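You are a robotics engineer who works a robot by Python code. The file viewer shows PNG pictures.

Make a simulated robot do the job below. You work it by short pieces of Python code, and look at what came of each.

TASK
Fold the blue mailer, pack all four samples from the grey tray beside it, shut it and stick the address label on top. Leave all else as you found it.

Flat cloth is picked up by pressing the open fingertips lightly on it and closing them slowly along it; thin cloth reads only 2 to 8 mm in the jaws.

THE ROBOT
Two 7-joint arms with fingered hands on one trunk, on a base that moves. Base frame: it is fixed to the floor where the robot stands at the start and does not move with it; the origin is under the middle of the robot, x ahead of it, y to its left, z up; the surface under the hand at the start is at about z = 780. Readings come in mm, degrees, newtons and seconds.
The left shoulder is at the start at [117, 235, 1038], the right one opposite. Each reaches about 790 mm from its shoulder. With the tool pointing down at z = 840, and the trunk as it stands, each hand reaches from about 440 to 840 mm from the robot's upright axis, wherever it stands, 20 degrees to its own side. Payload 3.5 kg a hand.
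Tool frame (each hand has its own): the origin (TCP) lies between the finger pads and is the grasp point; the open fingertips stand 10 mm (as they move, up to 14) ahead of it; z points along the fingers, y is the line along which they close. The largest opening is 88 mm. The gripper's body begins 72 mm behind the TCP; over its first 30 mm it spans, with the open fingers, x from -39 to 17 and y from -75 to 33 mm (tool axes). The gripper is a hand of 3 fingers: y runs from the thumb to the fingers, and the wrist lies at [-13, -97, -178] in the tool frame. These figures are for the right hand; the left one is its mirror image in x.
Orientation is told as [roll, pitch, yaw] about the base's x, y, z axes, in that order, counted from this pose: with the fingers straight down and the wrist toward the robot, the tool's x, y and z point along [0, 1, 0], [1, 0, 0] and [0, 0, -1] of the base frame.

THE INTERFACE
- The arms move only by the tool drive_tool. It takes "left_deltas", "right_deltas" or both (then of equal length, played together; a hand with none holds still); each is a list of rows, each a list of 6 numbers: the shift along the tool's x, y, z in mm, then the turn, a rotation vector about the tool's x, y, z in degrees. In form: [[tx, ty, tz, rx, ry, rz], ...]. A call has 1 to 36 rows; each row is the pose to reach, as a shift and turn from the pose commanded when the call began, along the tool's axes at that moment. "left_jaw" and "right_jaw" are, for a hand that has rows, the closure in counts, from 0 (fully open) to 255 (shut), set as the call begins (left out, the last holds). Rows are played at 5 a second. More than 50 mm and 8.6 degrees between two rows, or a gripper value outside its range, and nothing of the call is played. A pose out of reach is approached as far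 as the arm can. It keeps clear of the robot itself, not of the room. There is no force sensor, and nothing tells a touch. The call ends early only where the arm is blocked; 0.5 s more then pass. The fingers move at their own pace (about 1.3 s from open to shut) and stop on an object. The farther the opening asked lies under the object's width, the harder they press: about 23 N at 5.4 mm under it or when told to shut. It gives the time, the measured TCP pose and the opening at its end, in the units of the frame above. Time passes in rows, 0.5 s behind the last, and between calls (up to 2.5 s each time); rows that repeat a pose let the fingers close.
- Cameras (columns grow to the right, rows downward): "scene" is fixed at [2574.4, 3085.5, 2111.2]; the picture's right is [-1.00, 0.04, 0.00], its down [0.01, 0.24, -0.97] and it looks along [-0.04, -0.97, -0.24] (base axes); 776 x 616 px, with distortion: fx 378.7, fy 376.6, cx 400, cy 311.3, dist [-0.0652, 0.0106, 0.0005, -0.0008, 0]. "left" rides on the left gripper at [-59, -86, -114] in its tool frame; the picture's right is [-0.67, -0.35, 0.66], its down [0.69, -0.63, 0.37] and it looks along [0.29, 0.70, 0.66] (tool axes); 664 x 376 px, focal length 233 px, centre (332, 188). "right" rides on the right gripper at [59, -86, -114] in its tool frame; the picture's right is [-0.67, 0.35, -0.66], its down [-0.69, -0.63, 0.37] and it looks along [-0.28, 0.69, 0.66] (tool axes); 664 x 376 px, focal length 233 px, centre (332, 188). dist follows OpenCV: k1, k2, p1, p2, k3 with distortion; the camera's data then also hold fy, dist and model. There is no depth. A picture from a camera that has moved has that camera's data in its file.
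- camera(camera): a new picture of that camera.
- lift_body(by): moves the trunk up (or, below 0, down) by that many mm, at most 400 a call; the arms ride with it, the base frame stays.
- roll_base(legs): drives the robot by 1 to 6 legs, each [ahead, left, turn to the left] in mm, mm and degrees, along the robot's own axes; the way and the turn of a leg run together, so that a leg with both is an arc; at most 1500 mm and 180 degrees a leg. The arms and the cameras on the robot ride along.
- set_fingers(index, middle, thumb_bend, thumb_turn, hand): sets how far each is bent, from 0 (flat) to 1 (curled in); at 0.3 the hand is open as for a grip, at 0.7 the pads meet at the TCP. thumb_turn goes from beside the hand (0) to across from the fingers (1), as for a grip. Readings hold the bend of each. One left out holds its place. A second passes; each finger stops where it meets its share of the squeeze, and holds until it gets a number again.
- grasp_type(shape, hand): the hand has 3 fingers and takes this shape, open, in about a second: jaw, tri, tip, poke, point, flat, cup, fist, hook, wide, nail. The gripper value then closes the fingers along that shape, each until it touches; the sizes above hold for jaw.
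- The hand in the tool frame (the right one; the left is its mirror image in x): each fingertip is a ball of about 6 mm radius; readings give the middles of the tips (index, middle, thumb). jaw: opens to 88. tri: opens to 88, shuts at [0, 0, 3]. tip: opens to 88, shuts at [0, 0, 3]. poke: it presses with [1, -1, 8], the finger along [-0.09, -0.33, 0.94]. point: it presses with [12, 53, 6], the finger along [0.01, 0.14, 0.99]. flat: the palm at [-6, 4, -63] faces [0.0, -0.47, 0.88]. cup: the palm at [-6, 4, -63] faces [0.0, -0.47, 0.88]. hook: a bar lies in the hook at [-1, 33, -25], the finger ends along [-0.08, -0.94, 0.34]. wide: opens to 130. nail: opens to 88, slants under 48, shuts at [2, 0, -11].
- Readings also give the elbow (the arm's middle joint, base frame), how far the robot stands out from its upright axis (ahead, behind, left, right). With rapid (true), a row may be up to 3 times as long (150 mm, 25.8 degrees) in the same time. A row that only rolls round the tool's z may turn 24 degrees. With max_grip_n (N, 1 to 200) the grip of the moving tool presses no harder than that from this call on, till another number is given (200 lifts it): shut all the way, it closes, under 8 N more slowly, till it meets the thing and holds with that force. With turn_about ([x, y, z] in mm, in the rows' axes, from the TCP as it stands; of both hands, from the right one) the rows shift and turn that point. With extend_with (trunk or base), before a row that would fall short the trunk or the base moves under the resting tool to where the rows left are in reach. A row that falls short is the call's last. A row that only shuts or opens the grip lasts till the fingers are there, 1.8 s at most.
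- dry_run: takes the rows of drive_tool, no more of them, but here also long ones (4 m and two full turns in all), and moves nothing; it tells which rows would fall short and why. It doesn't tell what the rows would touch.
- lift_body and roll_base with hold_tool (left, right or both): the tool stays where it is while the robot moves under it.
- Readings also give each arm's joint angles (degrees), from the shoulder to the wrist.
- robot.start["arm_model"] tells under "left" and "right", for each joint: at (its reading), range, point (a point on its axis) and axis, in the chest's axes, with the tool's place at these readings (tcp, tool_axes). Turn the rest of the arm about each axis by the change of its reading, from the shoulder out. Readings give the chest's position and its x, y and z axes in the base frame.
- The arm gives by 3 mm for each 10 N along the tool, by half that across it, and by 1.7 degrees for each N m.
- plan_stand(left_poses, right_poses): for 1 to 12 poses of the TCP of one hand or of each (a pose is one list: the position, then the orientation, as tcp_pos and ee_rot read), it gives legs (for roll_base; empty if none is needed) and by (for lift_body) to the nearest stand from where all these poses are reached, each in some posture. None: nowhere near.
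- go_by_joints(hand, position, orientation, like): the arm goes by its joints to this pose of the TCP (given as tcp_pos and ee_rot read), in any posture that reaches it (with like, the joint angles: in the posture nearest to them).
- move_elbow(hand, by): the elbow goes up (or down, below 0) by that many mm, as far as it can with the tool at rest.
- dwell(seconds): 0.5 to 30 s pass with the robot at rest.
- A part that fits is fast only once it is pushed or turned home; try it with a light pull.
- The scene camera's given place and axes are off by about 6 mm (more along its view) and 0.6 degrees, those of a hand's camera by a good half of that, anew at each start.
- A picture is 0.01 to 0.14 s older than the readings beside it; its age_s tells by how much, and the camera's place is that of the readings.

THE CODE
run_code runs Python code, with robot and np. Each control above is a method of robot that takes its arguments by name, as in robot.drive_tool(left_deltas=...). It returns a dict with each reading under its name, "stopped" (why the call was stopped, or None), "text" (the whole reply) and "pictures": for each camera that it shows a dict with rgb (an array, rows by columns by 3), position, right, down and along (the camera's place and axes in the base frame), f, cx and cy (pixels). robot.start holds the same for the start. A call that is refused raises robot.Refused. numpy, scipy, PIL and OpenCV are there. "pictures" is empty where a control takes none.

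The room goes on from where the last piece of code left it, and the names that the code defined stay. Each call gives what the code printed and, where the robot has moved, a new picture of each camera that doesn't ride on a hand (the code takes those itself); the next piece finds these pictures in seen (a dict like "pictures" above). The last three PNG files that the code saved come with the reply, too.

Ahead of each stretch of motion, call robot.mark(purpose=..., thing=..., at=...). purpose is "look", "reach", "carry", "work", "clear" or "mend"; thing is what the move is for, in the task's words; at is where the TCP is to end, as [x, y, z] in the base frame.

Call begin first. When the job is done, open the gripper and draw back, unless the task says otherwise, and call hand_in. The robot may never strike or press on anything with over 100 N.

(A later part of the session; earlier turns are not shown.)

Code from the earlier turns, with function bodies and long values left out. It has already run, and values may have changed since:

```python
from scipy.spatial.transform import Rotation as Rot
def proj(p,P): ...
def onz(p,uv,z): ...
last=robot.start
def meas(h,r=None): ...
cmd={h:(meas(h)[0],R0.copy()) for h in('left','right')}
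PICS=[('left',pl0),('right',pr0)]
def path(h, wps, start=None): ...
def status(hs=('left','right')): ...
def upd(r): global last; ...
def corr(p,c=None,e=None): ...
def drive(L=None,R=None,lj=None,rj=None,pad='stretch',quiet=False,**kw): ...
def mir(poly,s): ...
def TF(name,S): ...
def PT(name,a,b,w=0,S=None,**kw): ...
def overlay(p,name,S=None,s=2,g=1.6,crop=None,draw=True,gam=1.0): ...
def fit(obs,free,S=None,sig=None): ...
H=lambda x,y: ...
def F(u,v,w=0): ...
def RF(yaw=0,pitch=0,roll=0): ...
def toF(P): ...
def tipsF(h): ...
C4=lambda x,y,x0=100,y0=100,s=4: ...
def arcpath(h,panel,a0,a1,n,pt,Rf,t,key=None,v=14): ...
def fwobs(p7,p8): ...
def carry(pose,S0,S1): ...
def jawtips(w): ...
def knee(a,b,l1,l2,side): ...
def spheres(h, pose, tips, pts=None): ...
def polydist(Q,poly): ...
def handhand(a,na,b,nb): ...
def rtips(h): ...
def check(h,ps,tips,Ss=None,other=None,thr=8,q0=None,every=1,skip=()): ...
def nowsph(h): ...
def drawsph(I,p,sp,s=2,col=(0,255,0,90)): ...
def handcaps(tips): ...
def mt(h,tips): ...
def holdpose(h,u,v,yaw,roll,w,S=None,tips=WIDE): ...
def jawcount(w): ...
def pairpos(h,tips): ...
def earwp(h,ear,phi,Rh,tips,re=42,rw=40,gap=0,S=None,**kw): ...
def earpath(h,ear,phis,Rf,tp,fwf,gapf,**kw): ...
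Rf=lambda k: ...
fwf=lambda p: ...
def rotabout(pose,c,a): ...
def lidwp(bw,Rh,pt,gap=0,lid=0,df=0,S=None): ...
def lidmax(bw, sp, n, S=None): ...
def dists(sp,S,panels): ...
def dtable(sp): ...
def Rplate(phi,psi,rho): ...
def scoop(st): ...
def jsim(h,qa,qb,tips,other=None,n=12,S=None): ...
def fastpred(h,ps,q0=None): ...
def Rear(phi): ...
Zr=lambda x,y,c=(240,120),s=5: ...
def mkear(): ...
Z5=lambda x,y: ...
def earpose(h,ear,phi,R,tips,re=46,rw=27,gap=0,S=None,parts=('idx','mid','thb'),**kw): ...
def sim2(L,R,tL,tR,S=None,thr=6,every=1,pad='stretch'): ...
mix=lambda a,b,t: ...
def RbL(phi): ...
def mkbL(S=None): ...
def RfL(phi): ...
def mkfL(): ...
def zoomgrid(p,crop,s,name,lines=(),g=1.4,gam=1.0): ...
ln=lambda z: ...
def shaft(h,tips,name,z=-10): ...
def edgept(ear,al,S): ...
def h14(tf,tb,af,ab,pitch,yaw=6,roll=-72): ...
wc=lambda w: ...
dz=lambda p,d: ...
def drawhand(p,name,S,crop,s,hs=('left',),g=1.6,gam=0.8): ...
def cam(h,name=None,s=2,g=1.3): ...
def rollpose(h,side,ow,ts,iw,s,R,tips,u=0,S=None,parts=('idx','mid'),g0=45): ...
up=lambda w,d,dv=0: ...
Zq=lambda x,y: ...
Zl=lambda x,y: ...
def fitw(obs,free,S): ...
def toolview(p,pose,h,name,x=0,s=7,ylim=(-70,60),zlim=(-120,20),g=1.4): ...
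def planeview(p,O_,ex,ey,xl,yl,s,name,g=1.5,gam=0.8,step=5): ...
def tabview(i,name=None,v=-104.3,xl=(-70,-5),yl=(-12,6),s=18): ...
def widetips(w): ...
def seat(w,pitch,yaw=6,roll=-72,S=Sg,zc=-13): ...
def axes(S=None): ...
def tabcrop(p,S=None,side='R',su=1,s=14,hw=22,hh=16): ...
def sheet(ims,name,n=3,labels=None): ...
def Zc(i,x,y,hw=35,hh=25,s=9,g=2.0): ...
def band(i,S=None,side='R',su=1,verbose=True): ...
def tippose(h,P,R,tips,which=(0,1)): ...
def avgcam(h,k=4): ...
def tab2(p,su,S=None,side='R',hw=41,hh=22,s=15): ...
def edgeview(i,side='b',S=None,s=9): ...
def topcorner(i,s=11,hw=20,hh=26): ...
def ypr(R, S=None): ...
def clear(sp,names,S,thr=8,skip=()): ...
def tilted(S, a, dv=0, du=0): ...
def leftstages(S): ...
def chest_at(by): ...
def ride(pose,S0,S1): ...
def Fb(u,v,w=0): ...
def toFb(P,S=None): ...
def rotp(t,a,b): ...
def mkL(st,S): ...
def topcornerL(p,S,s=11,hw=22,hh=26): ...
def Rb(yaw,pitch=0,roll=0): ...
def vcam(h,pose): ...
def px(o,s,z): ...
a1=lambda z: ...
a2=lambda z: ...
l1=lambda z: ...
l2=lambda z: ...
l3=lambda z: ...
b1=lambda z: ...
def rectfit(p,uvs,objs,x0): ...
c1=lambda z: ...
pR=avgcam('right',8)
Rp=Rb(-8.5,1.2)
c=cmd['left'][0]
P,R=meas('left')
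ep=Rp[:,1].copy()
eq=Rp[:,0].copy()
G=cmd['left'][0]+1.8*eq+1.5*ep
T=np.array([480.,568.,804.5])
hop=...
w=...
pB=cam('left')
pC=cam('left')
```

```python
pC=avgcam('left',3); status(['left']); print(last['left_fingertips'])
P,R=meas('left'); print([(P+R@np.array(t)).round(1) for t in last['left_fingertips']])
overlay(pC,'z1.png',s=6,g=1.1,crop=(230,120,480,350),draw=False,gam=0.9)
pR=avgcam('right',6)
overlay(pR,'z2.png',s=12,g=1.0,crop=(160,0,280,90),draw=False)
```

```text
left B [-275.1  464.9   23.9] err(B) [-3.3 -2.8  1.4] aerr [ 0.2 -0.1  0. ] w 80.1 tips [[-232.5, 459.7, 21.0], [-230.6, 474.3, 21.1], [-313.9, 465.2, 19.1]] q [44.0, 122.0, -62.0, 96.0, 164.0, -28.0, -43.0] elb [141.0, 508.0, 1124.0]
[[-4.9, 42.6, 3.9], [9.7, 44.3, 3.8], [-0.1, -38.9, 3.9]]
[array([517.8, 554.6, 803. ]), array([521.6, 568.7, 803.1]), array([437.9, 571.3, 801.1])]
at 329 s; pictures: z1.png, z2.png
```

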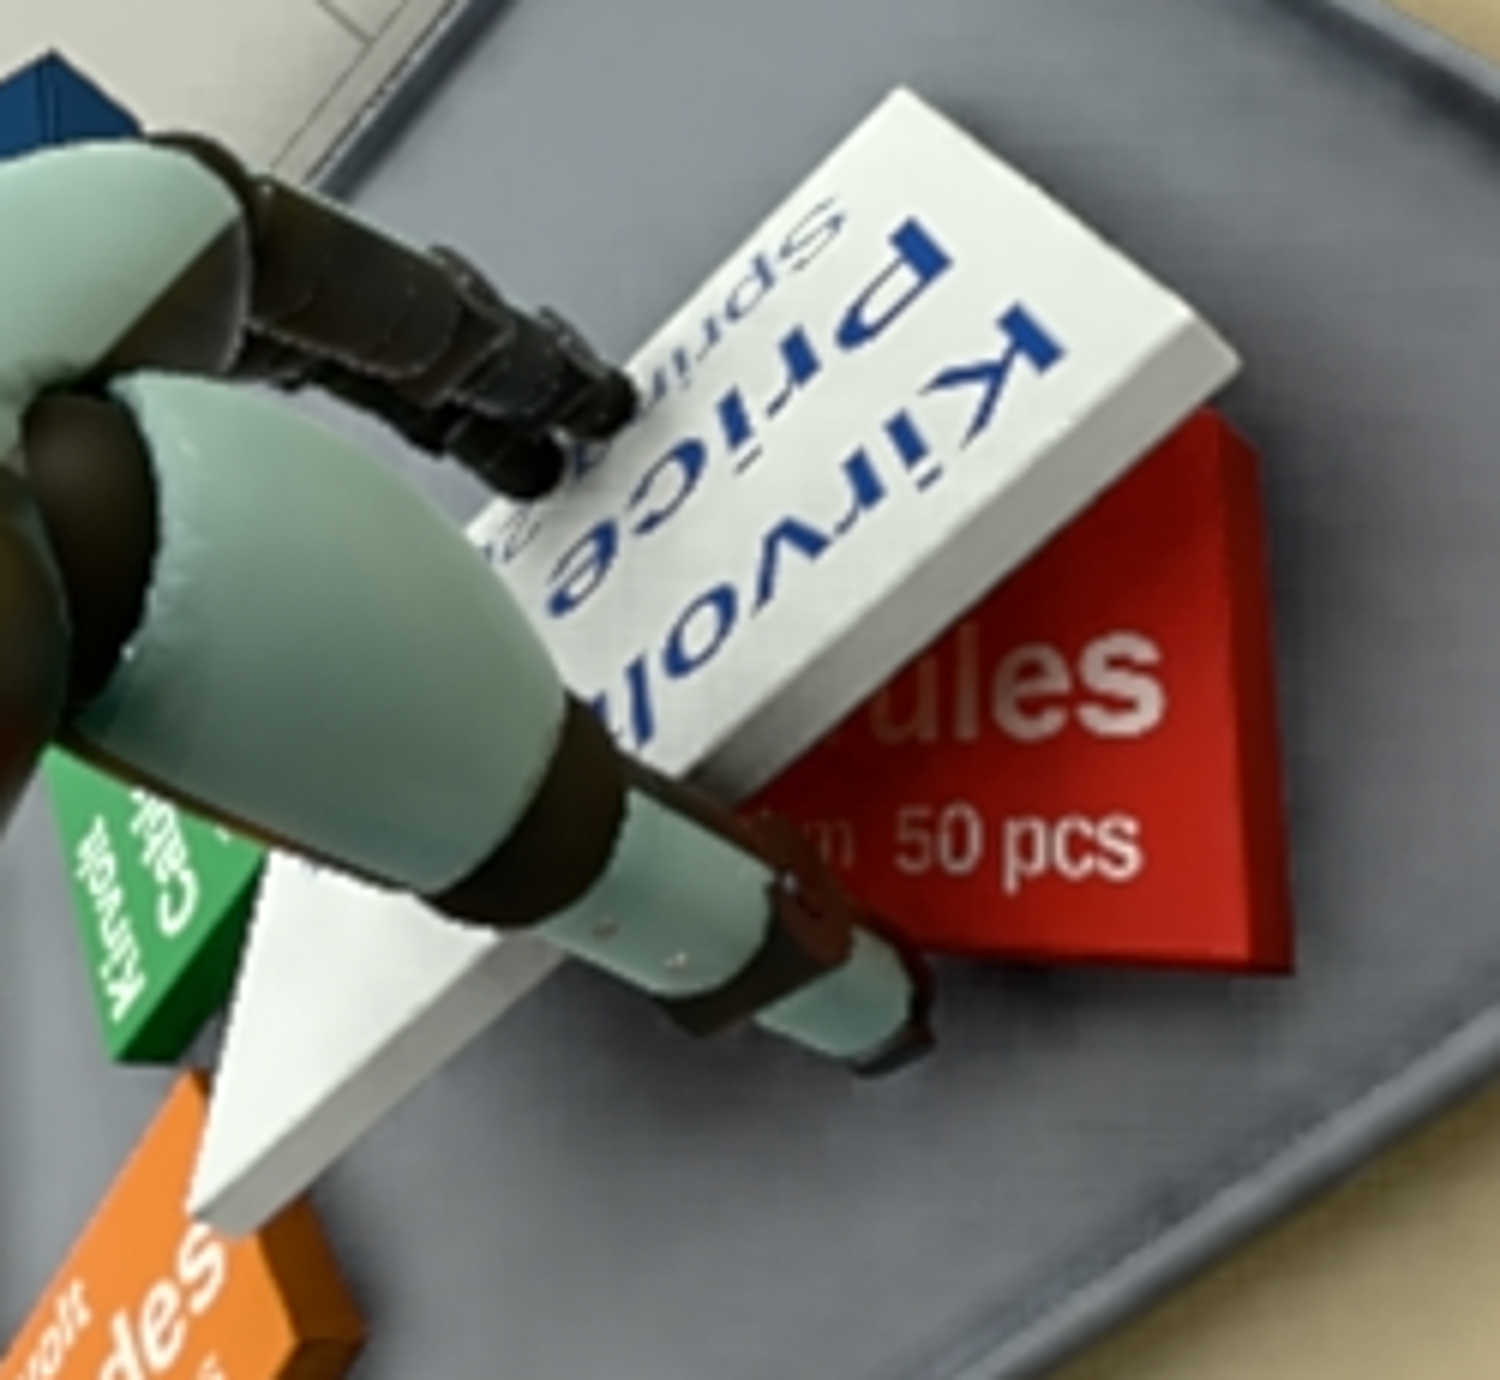

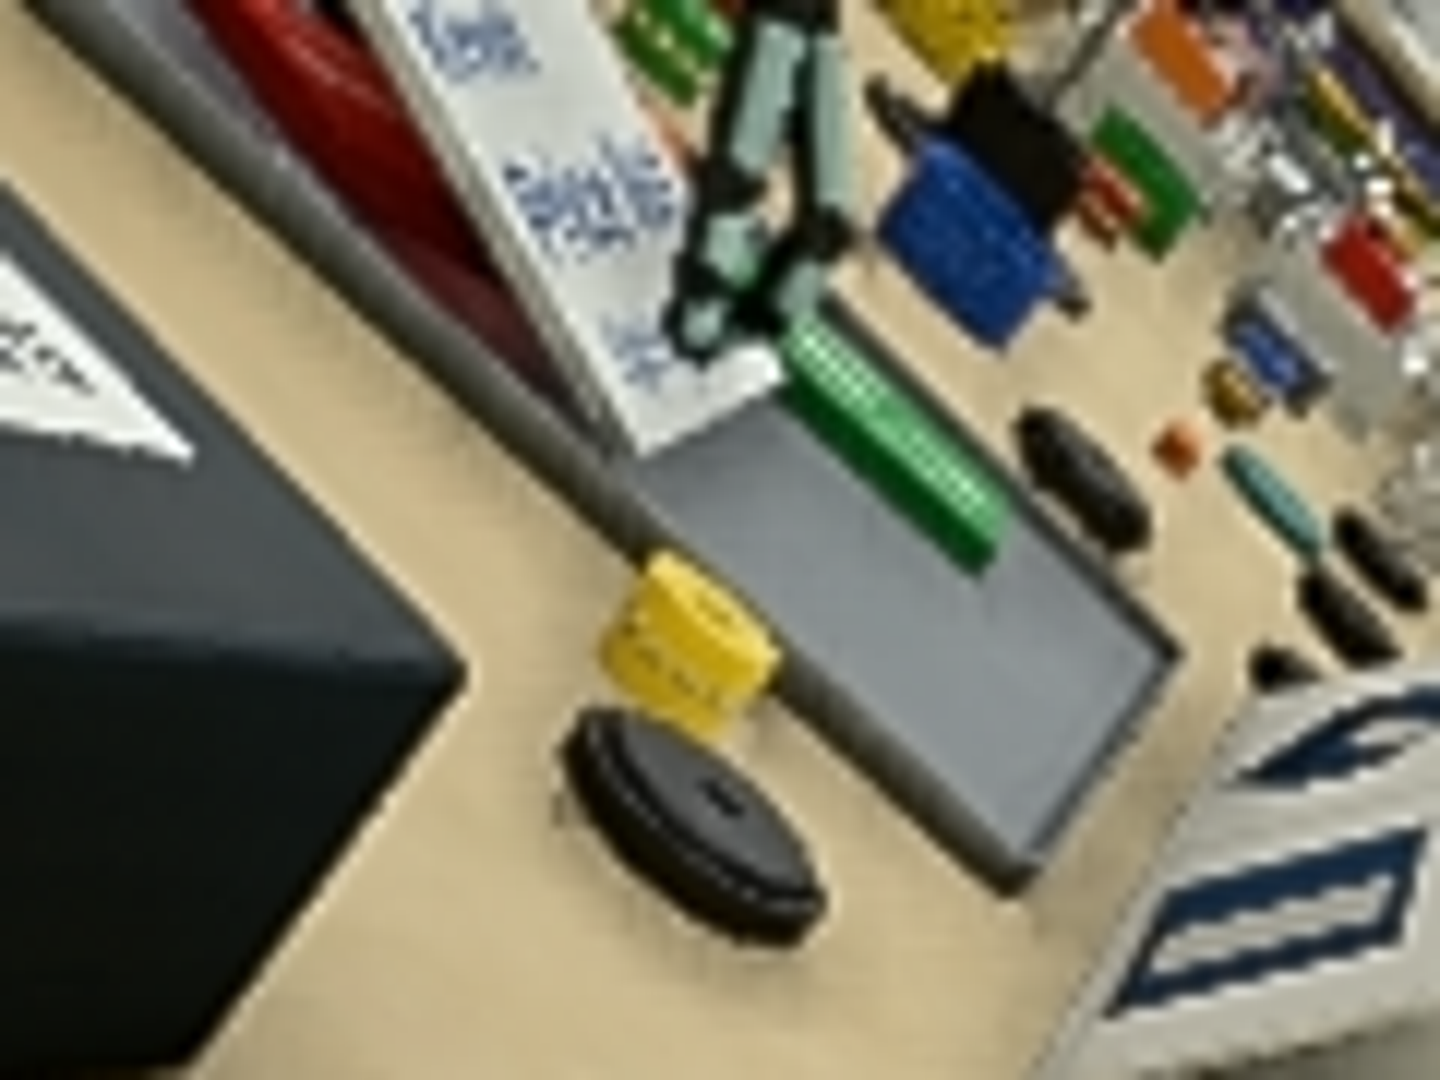

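```python
c2=lambda z:px((230,120),6,z)
objsL=[np.array([45.,-64,0]),np.array([-45.,-64,0]),np.array([-45.,64,0]),np.array([-37.3,-39.7,0]),np.array([-8.8,-23.5,0])]
x,e=rectfit(pC,[c2((903,85)),c2((1192,313)),c2((187,1215)),c2((928,480)),c2((747,462))],objsL,np.r_[485,568,805,0,0.3,-0.15]); print(x[:3].round(1),np.degrees(x[3:]).round(1),e)
Rl=Rot.from_rotvec(x[3:]).as_matrix(); cl=x[:3]
for a in [(45,-64),(-45,-64),(-45,64),(45,64),(-45,0),(45,0)]: print(a,(cl+Rl@np.r_[a,0]).round(1))
for t in (5,6,7,8): print(t,(proj(corr(pC),np.array([cl+Rl@np.r_[-45,-64,-t],cl+Rl@np.r_[-45,64,-t]]))[0]-[229.5,119.5])*6)
print([ (Rl.T@(P+R@np.array(t)-cl)).round(1) for t in last['left_fingertips']])
qc=corr(pC)
for n,z,h in [('red near top',(1250,962),795.5),('red near bot',(1292,973),783),('red right top',(1215,407),795.5)]: print(n,onz(qc,c2(z),h).round(1))
```

```text
[493.3 565.5 808.2] [ 2.8 23.1 -7.5] 0.24690250094232624
(45, -64) [525.7 496.9 789.1]
(-45, -64) [443.6 507.3 824.5]
(-45, 64) [461.  634.1 827.3]
(45, 64) [543.  623.6 791.9]
(-45, 0) [452.3 570.7 825.9]
(45, 0) [534.3 560.3 790.5]
5 [[1230.32196493  352.24186555]
 [ 227.29972597 1235.21973523]]
6 [[1238.02809457  360.21158406]
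 [ 235.38952777 1239.34280849]]
7 [[1245.68966819  368.13522252]
 [ 243.4436552  1243.44769985]]
8 [[1253.30707111  376.01317942]
 [ 251.46234371 1247.53452929]]
[array([25.6, -7.6,  5.5]), array([27.4,  7. ,  6.1]), array([-48.4,  -1.9, -28.4])]
red near top [418.8 544.1 795.5]
red near bot [419.9 544.4 783. ]
red right top [454.4 509.5 795.5]
at 329 s; pictures: none, as the robot has not moved
```

```python
c=cmd['left'][0].copy()
robot.mark(purpose='mend',thing='price list sample',at=[492,566,815])
drive(L=[(c+[0,0,3],Rp),(c+[2,0,7],Rp),(c+[7,-0.5,10],Rp),(c+[13,-1,11],Rp)],lj=wc(106),max_grip_n=200)
pC=avgcam('left',3); print(last['left_fingertips'])
P,R=meas('left'); print([(P+R@np.array(t)).round(1) for t in last['left_fingertips']])
overlay(pC,'z1.png',s=5,g=1.1,crop=(230,100,520,376),draw=False,gam=0.9)
planeview(pC,np.array([0,0,802.]),np.array([0,-1,0.]),np.array([-1,0,0.]),(-680,-470),(-580,-390),6,'t1.png',g=1.2,gam=0.9,step=10)
```

```text
{"left joints allow a turn about the tool's z of": [10.0, -10.0]}
t 330.4
left B [-259.6  468.2   34.7] err(B) [-0.9 -0.3  1.2] aerr [0.1 0.1 0. ] w 106.3 tips [[-201.0, 463.0, 39.1], [-200.1, 476.3, 38.4], [-319.6, 468.4, 37.4]] q [46.0, 120.0, -59.0, 94.0, 156.0, -32.0, -34.0] elb [145.0, 512.0, 1123.0]
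[[-4.7, 58.7, -3.3], [8.6, 59.5, -2.5], [-0.3, -59.9, -3.9]]
[array([549.4, 553.5, 821.1]), array([552.2, 566.5, 820.4]), array([432.7, 575.4, 819.4])]
at 330 s; pictures: scene, z1.png, t1.png
```

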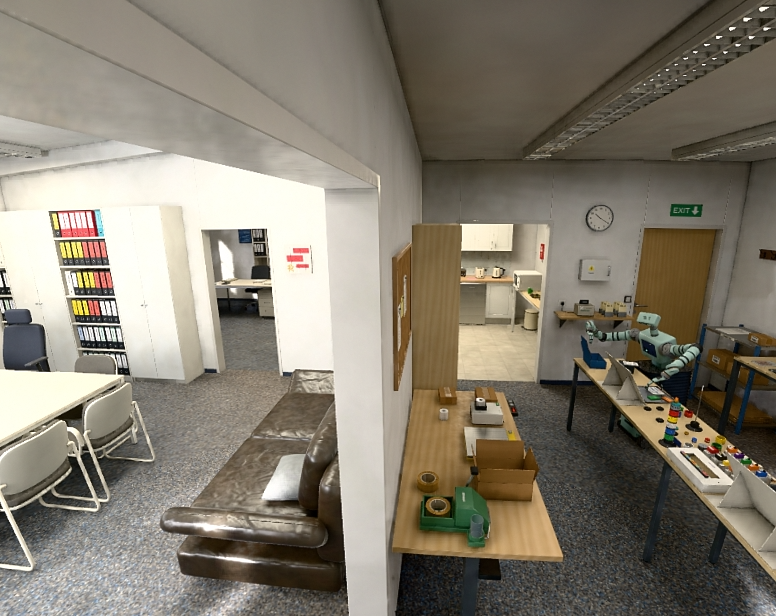

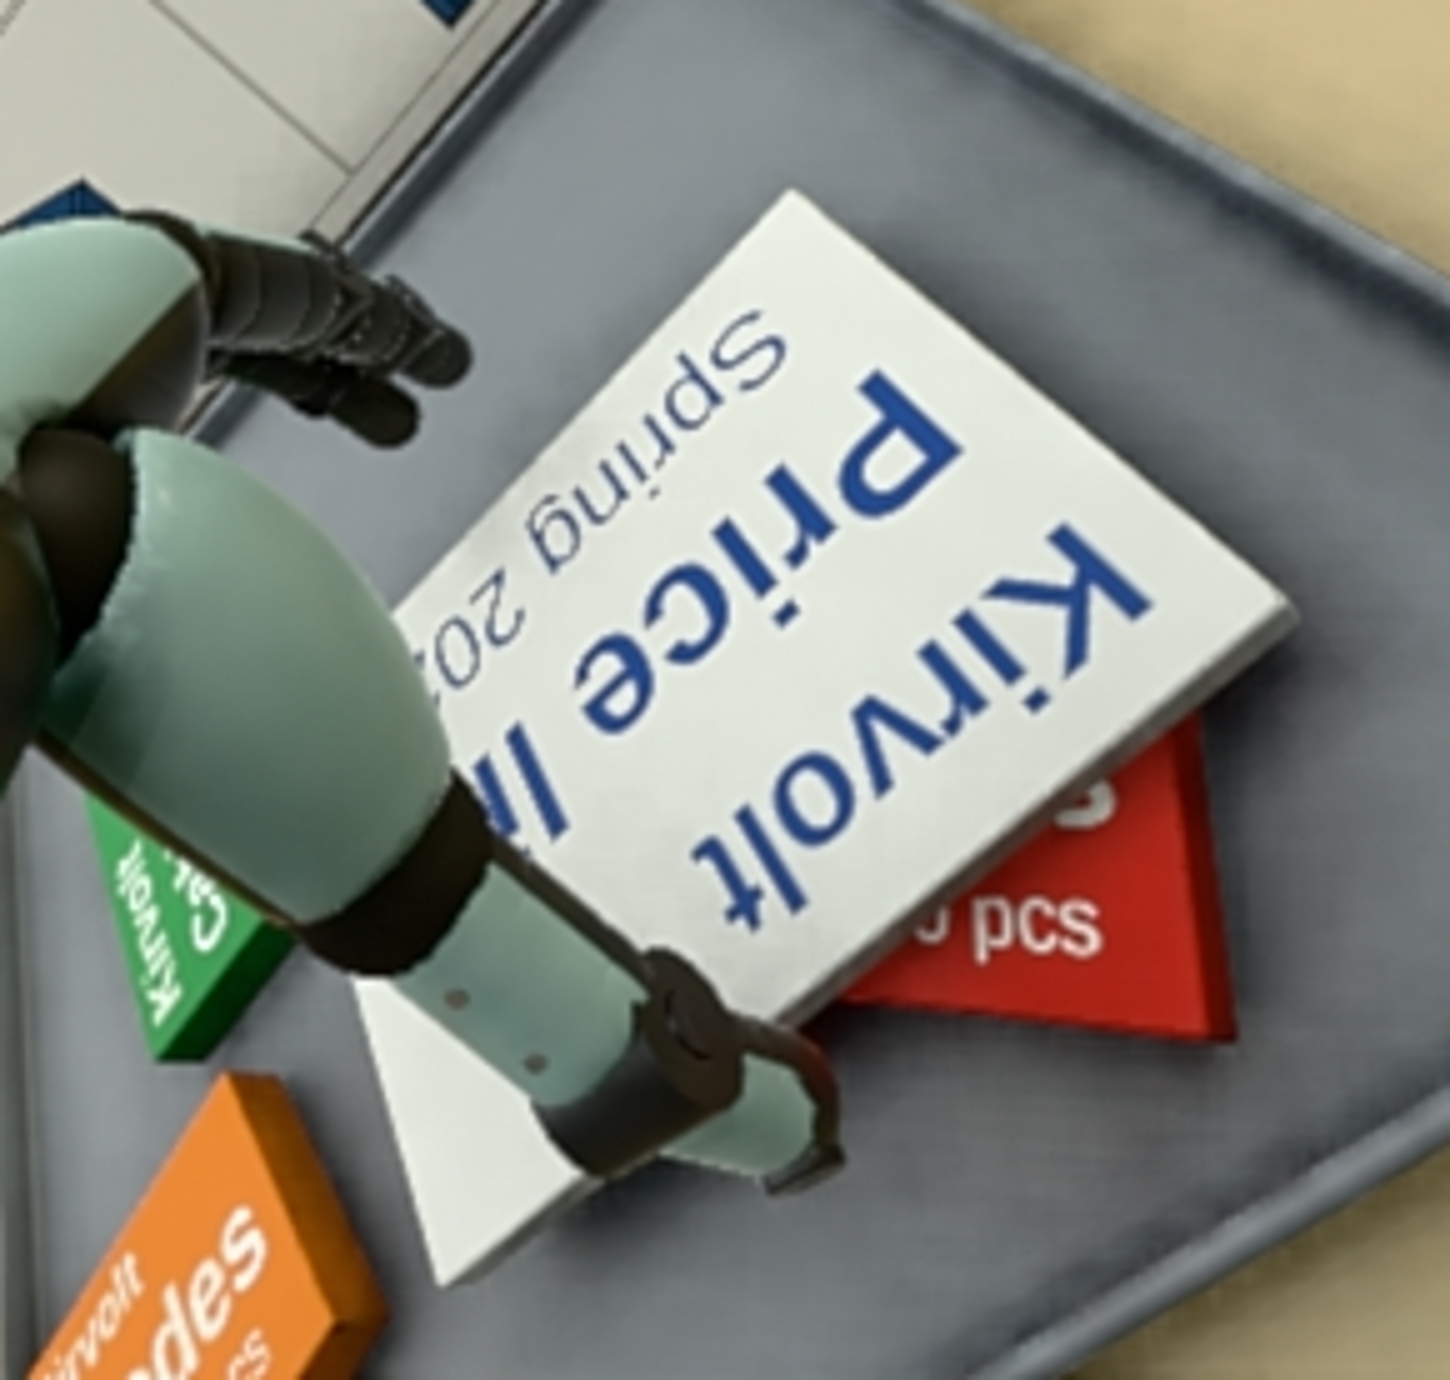

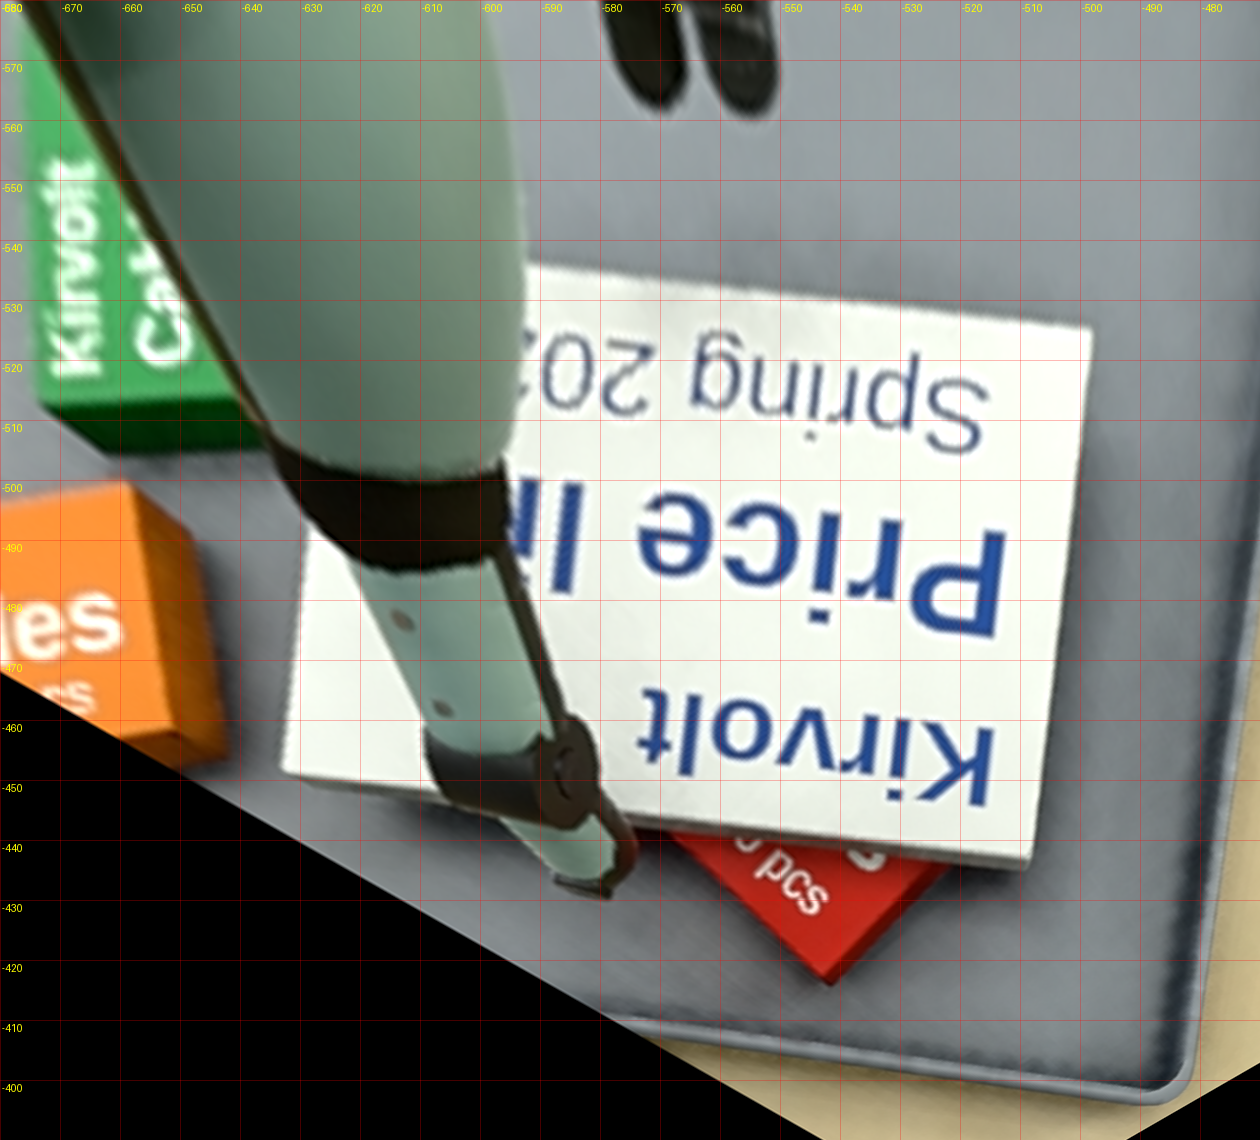

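```python
c3=lambda z:px((230,100),5,z)
x,e=rectfit(pC,[c3((793,186)),c3((1290,603)),c3((440,1287)),c3((1033,700)),c3((783,613))],objsL,np.r_[488,566,802,0,0,-0.12]); print(x[:3].round(1),np.degrees(x[3:]).round(1),e)
Rp=Rb(-7,0.8); ep=Rp[:,1].copy(); ep[2]=0; eq=Rp[:,0].copy()
G=x[:3]+1.0*ep-0.5*eq; G[2]=x[2]-5.3+2.2-0.8; print(G)
robot.mark(purpose='reach',thing='price list sample',at=G.round().tolist())
drive(L=path('left',[(G+[0,0,8],Rp,10),(G,Rp,8)]))
drive(L=[(G,Rp)],lj=wc(70),max_grip_n=10)
pC=avgcam('left',2); print(last['left_fingertips'])
P,R=meas('left'); print([(P+R@np.array(t)).round(1) for t in last['left_fingertips']])
overlay(pC,'z1.png',s=5,g=1.1,crop=(230,100,520,376),draw=False,gam=0.9)
```

```text
[489.7 566.2 800.2] [-0.8  0.4 -7. ] 0.7074971524307045
[490.67973392 565.59406521 796.32879355]
{"left joints allow a turn about the tool's z of": [10.0, 0.0]}
t 331.5
left B [-260.9  465.4   13.7] err(B) [-0.1 -1.4 -0.6] aerr [-0.  -0.2 -0.2] w 106.3 tips [[-202.2, 461.5, 18.0], [-201.6, 474.8, 17.2], [-320.9, 464.3, 16.6]] q [45.0, 119.0, -60.0, 95.0, 154.0, -28.0, -34.0] elb [148.0, 516.0, 1113.0]
{"left joints allow a turn about the tool's z of": [10.0, 0.0]}
t 332.8
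left B [-261.1  465.2   16.4] err(B) [-0.3 -1.6  2.1] aerr [-0.  -0.1  0.2] w 86.3 tips [[-211.1, 461.2, 15.4], [-213.1, 475.0, 14.1], [-313.1, 463.9, 14.6]] q [44.0, 119.0, -60.0, 95.0, 154.0, -28.0, -33.0] elb [148.0, 515.0, 1116.0]
[[-5.0, 49.9, 1.8], [8.8, 48.1, 3.1], [-0.2, -52.1, 1.0]]
[array([539.2, 553.1, 797.4]), array([539. , 567. , 796.1]), array([438.5, 570. , 796.6])]
at 333 s; pictures: scene, z1.png
```

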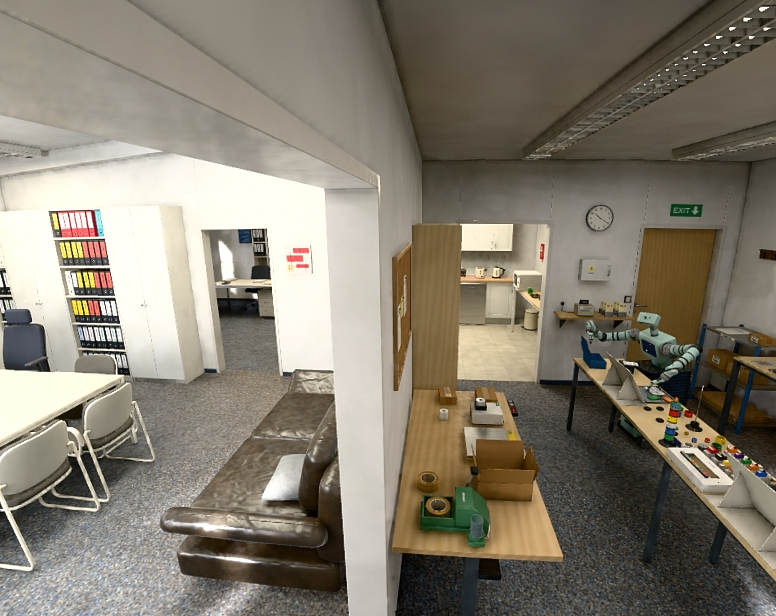

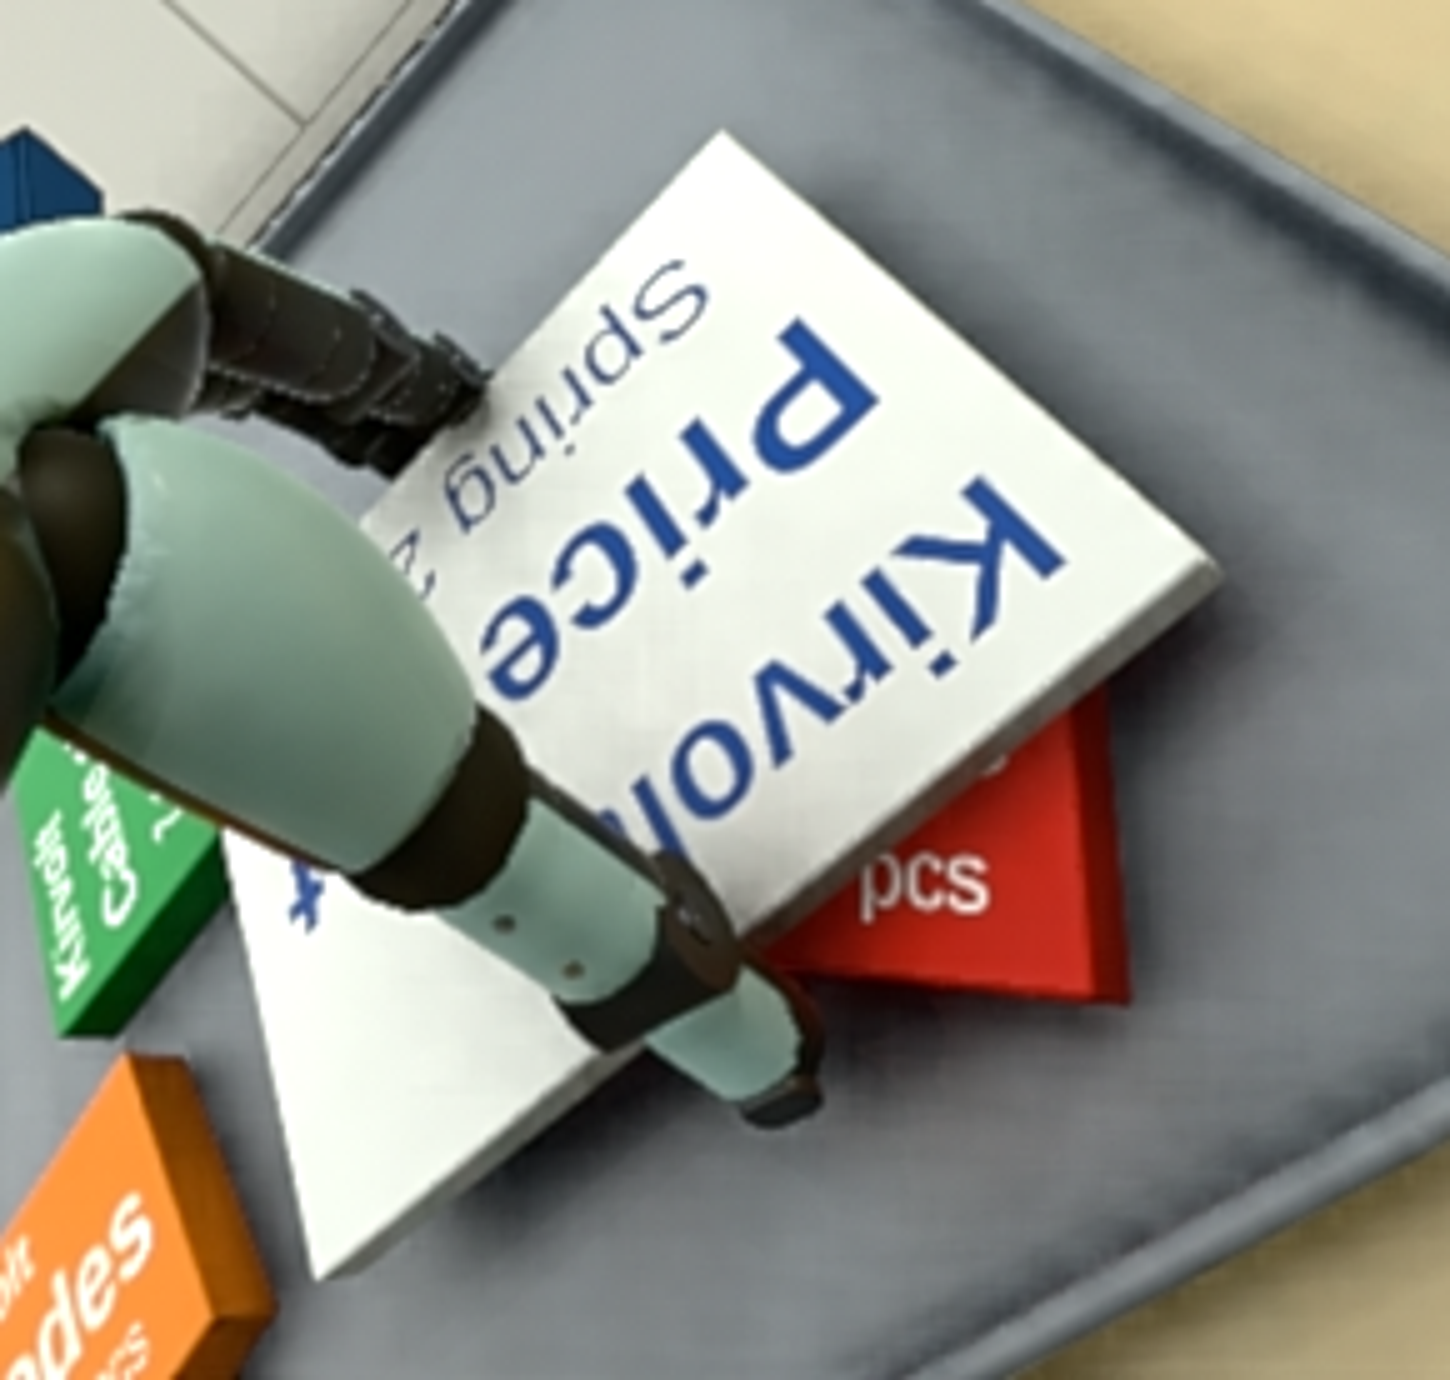

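```python
def listpose(p,uvs,x0):
    x,e=rectfit(p,uvs,objsL,x0); P,R=p['tcp']; Rl=Rot.from_rotvec(x[3:]).as_matrix()
    print('list',x[:3].round(1),np.degrees(x[3:]).round(1),round(e,2),'in tool',(R.T@(x[:3]-P)).round(1),'tips in list',[(Rl.T@(P+R@np.array(t)-x[:3])).round(1) for t in last['left_fingertips']]); return x
x=listpose(pC,[c3((723,126)),c3((1212,558)),c3((317,1282)),c3((942,665)),c3((694,573))],np.r_[488,566,802,0,0,-0.12])
pC0=pC
robot.mark(purpose='carry',thing='price list sample',at=F(2,0,8).round().tolist())
G=cmd['left'][0].copy()
drive(L=[(G+[0,0,7],Rp),(G+[3,-1,17],Rp),(G+[8,-3,28],Rp)])
pC=avgcam('left',2); print(last['left_fingertips'])
overlay(pC,'z1.png',s=5,g=1.1,crop=(230,100,520,376),draw=False,gam=0.9)
```

```text
list [490.5 564.5 801. ] [-0.6  0.1 -6.1] 0.62 in tool [ 0.5  0.3 -2.6] tips in list [array([49.6, -6.1, -3.7]), array([48. ,  7.7, -4.9]), array([-52.3,   0. ,  -4.5])]
{"left joints allow a turn about the tool's z of": [20.0, -10.0]}
t 334.1
left B [-254.5  464.9   41.4] err(B) [-2.  -0.1 -0.9] aerr [ 0.  -0.   0.2] w 77.0 tips [[-212.9, 461.0, 38.2], [-211.6, 475.0, 38.2], [-291.6, 463.8, 37.3]] q [45.0, 121.0, -56.0, 94.0, 152.0, -32.0, -28.0] elb [145.0, 512.0, 1124.0]
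[[-4.8, 41.4, 3.8], [9.2, 43.0, 3.8], [-0.3, -37.2, 3.6]]
at 334 s; pictures: scene, z1.png
```

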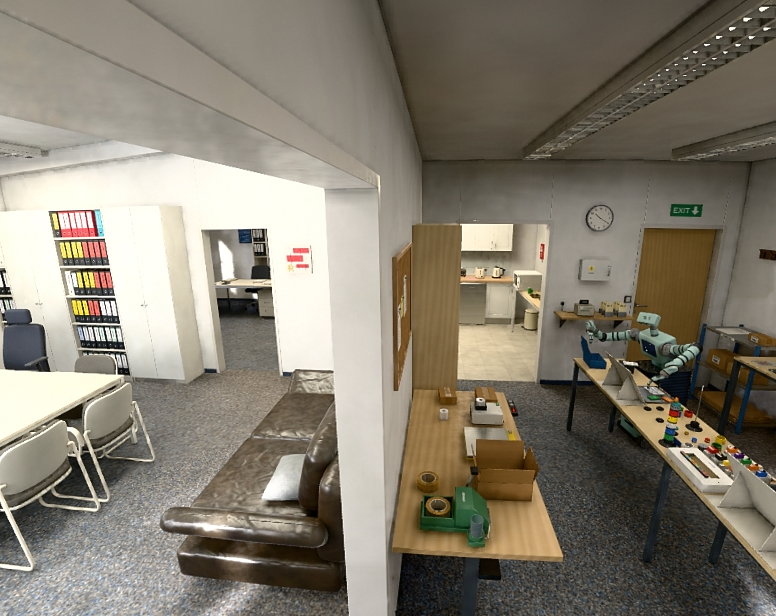

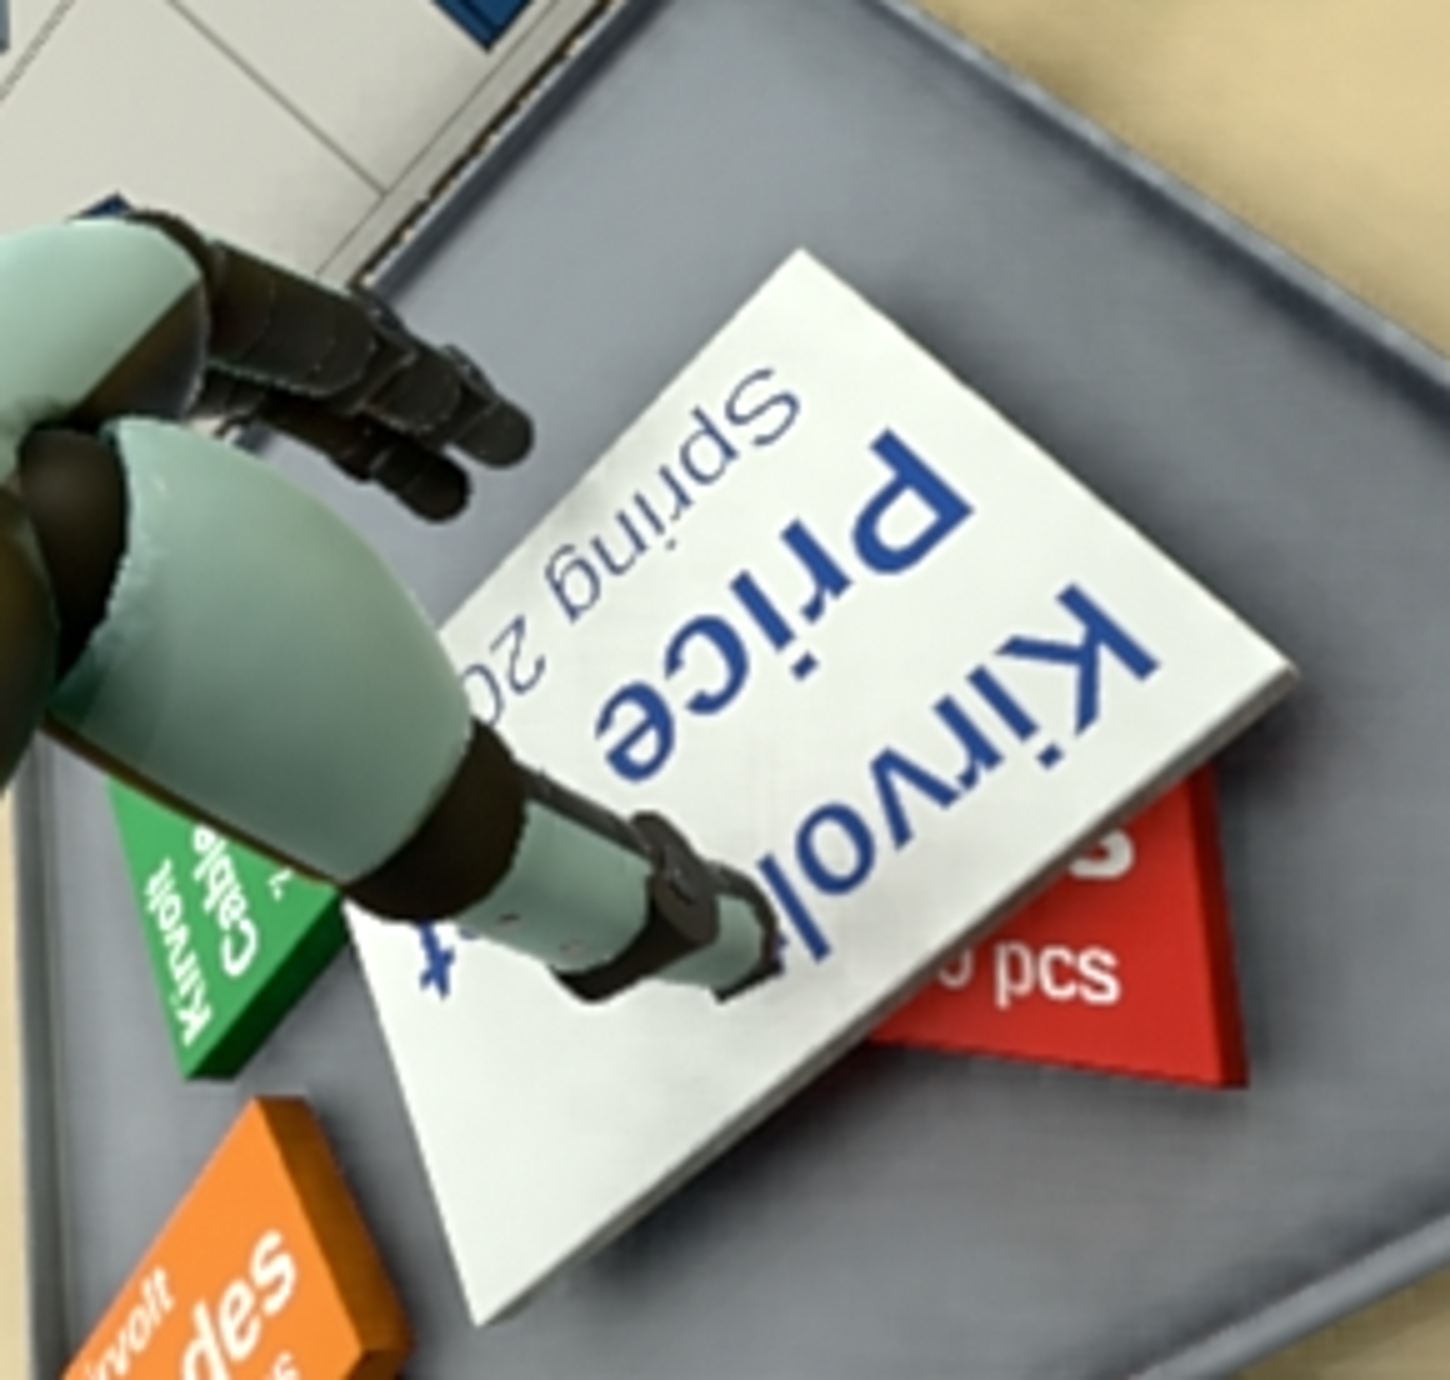

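```python
x=listpose(pC,[c3((802,246)),c3((1292,662)),c3((478,1327)),c3((1048,757)),c3((805,663))],np.r_[488,566,802,0,0,-0.12])
p2=avgcam('left',2); print(last['clock'],last['left_grip_width'],last['left_fingertips'],last['left_bend'])
overlay(p2,'z1.png',s=5,g=1.1,crop=(230,100,520,376),draw=False,gam=0.9)
print(robot.start['text'][:3000])
```

```text
list [491.7 566.4 800.8] [-0.7  0.6 -4.2] 0.95 in tool [ 3.  -5.7 22.6] tips in list [array([ 46.2, -10.2,  19.7]), array([48.5,  3.7, 19.9]), array([-32. ,  -2. ,  18.2])]
334.1 77.0 [[-4.8, 41.4, 3.8], [9.2, 43.0, 3.8], [-0.3, -37.2, 3.6]] [0.37, 0.37, 0.35, 0.99]
clock: 0.0
left_tcp_pos: [501.6, 288.1, 1040.1]
left_ee_rot: [-0.1, 0.1, 0.1]
left_grip_width: 87.5
left_shape: jaw
left_bend: [0.3, 0.3, 0.3, 0.97]
left_fingertips: [[-4.5, 48.9, 2.1], [8.3, 49.8, 2.9], [0.3, -50.6, 0.5]]
left_joint angles: [80.9, 91.0, -28.3, 120.2, 120.3, -109.8, 86.8]
left_elbow: [238.7, 505.8, 1099.4]
right_tcp_pos: [459.0, -88.9, 1003.3]
right_ee_rot: [0.0, 0.1, -0.1]
right_grip_width: 87.8
right_shape: jaw
right_bend: [0.3, 0.3, 0.3, 0.97]
right_fingertips: [[5.5, 49.1, 2.0], [-9.0, 49.8, 3.0], [0.1, -50.3, 1.4]]
right_joint angles: [138.7, 66.6, -90.5, 129.6, -122.7, 94.0, -114.0]
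right_elbow: [316.5, -381.2, 1225.1]
trunk travel left (down, up): [-125.0, 330.0]
robot x, y, heading: [-1.4, -2.1, 0.1]
stands out: [566.0, 238.0, 573.0, 448.0]
chest position: [58.1, 0.2, 1038.8]
chest axes: [[0.9585, -0.0002, -0.2851], [0.0, 1.0, -0.0007], [0.2851, 0.0007, 0.9585]]
at 334 s; pictures: z1.png
```

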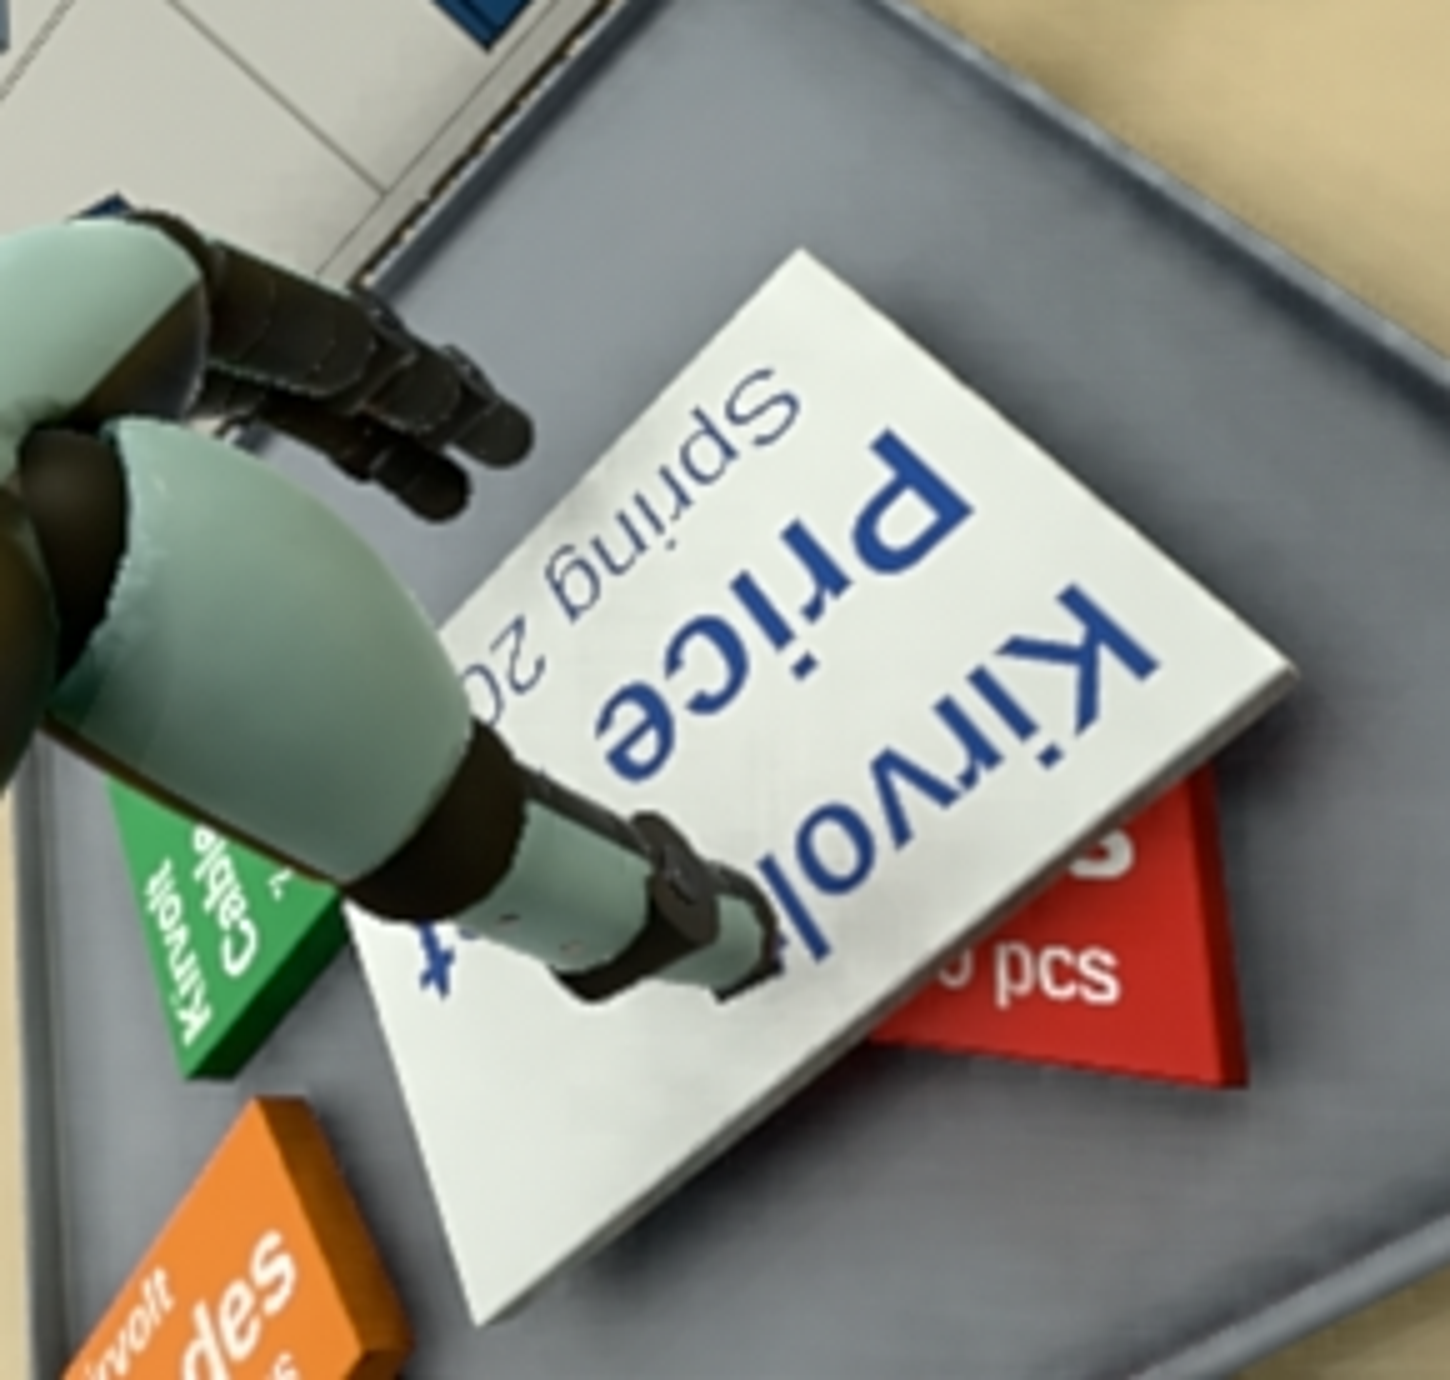

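```python
robot.mark(purpose='mend',thing='price list sample',at=[480,572,796])
r=robot.set_fingers(index=0.2,middle=0.2,thumb_bend=0.3,thumb_turn=1.0,hand='left'); upd(r)
print(r['text'][:900])
p2=avgcam('left',2); overlay(p2,'z1.png',s=5,g=1.3,crop=(230,100,520,376),draw=False,gam=0.8)
```

```text
clock: 335.5
left_tcp_pos: [497.5, 560.9, 823.4]
left_ee_rot: [0.0, -0.8, -6.8]
left_grip_width: 86.8
left_shape: fingers
left_bend: [0.28, 0.21, 0.26, 0.97]
left_fingertips: [[-5.0, 51.6, 2.2], [9.7, 61.3, 1.2], [0.2, -50.7, 0.6]]
left_joint angles: [44.5, 120.6, -56.1, 94.4, 152.0, -32.0, -27.7]
left_elbow: [145.0, 512.4, 1123.6]
right_tcp_pos: [616.9, -192.1, 943.2]
right_ee_rot: [-0.2, -22.0, 65.3]
right_grip_width: 0.2
right_shape: jaw
right_bend: [0.72, 0.71, 0.7, 1.0]
right_fingertips: [[5.7, 1.5, 2.1], [-5.9, 1.6, 3.1], [-0.7, 2.9, 1.2]]
right_joint angles: [66.5, 56.5, -9.1, 92.4, 124.1, -89.7, -2.4]
right_elbow: [338.5, -437.0, 912.6]
trunk travel left (down, up): [-97.0, 358.0]
robot x, y, heading: [-1.4, -2.1, 0.1]
stands out: [636.0, 241.0, 643.0, 512.0]
chest position: [74.0, 0.6, 1004.6]
chest axes: [[0.9427, -0.0002, -0.3337], [0.0, 1.0, -0.0007], [0.3337, 0.0007, 0.9427]
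at 335 s; pictures: scene, z1.png
```

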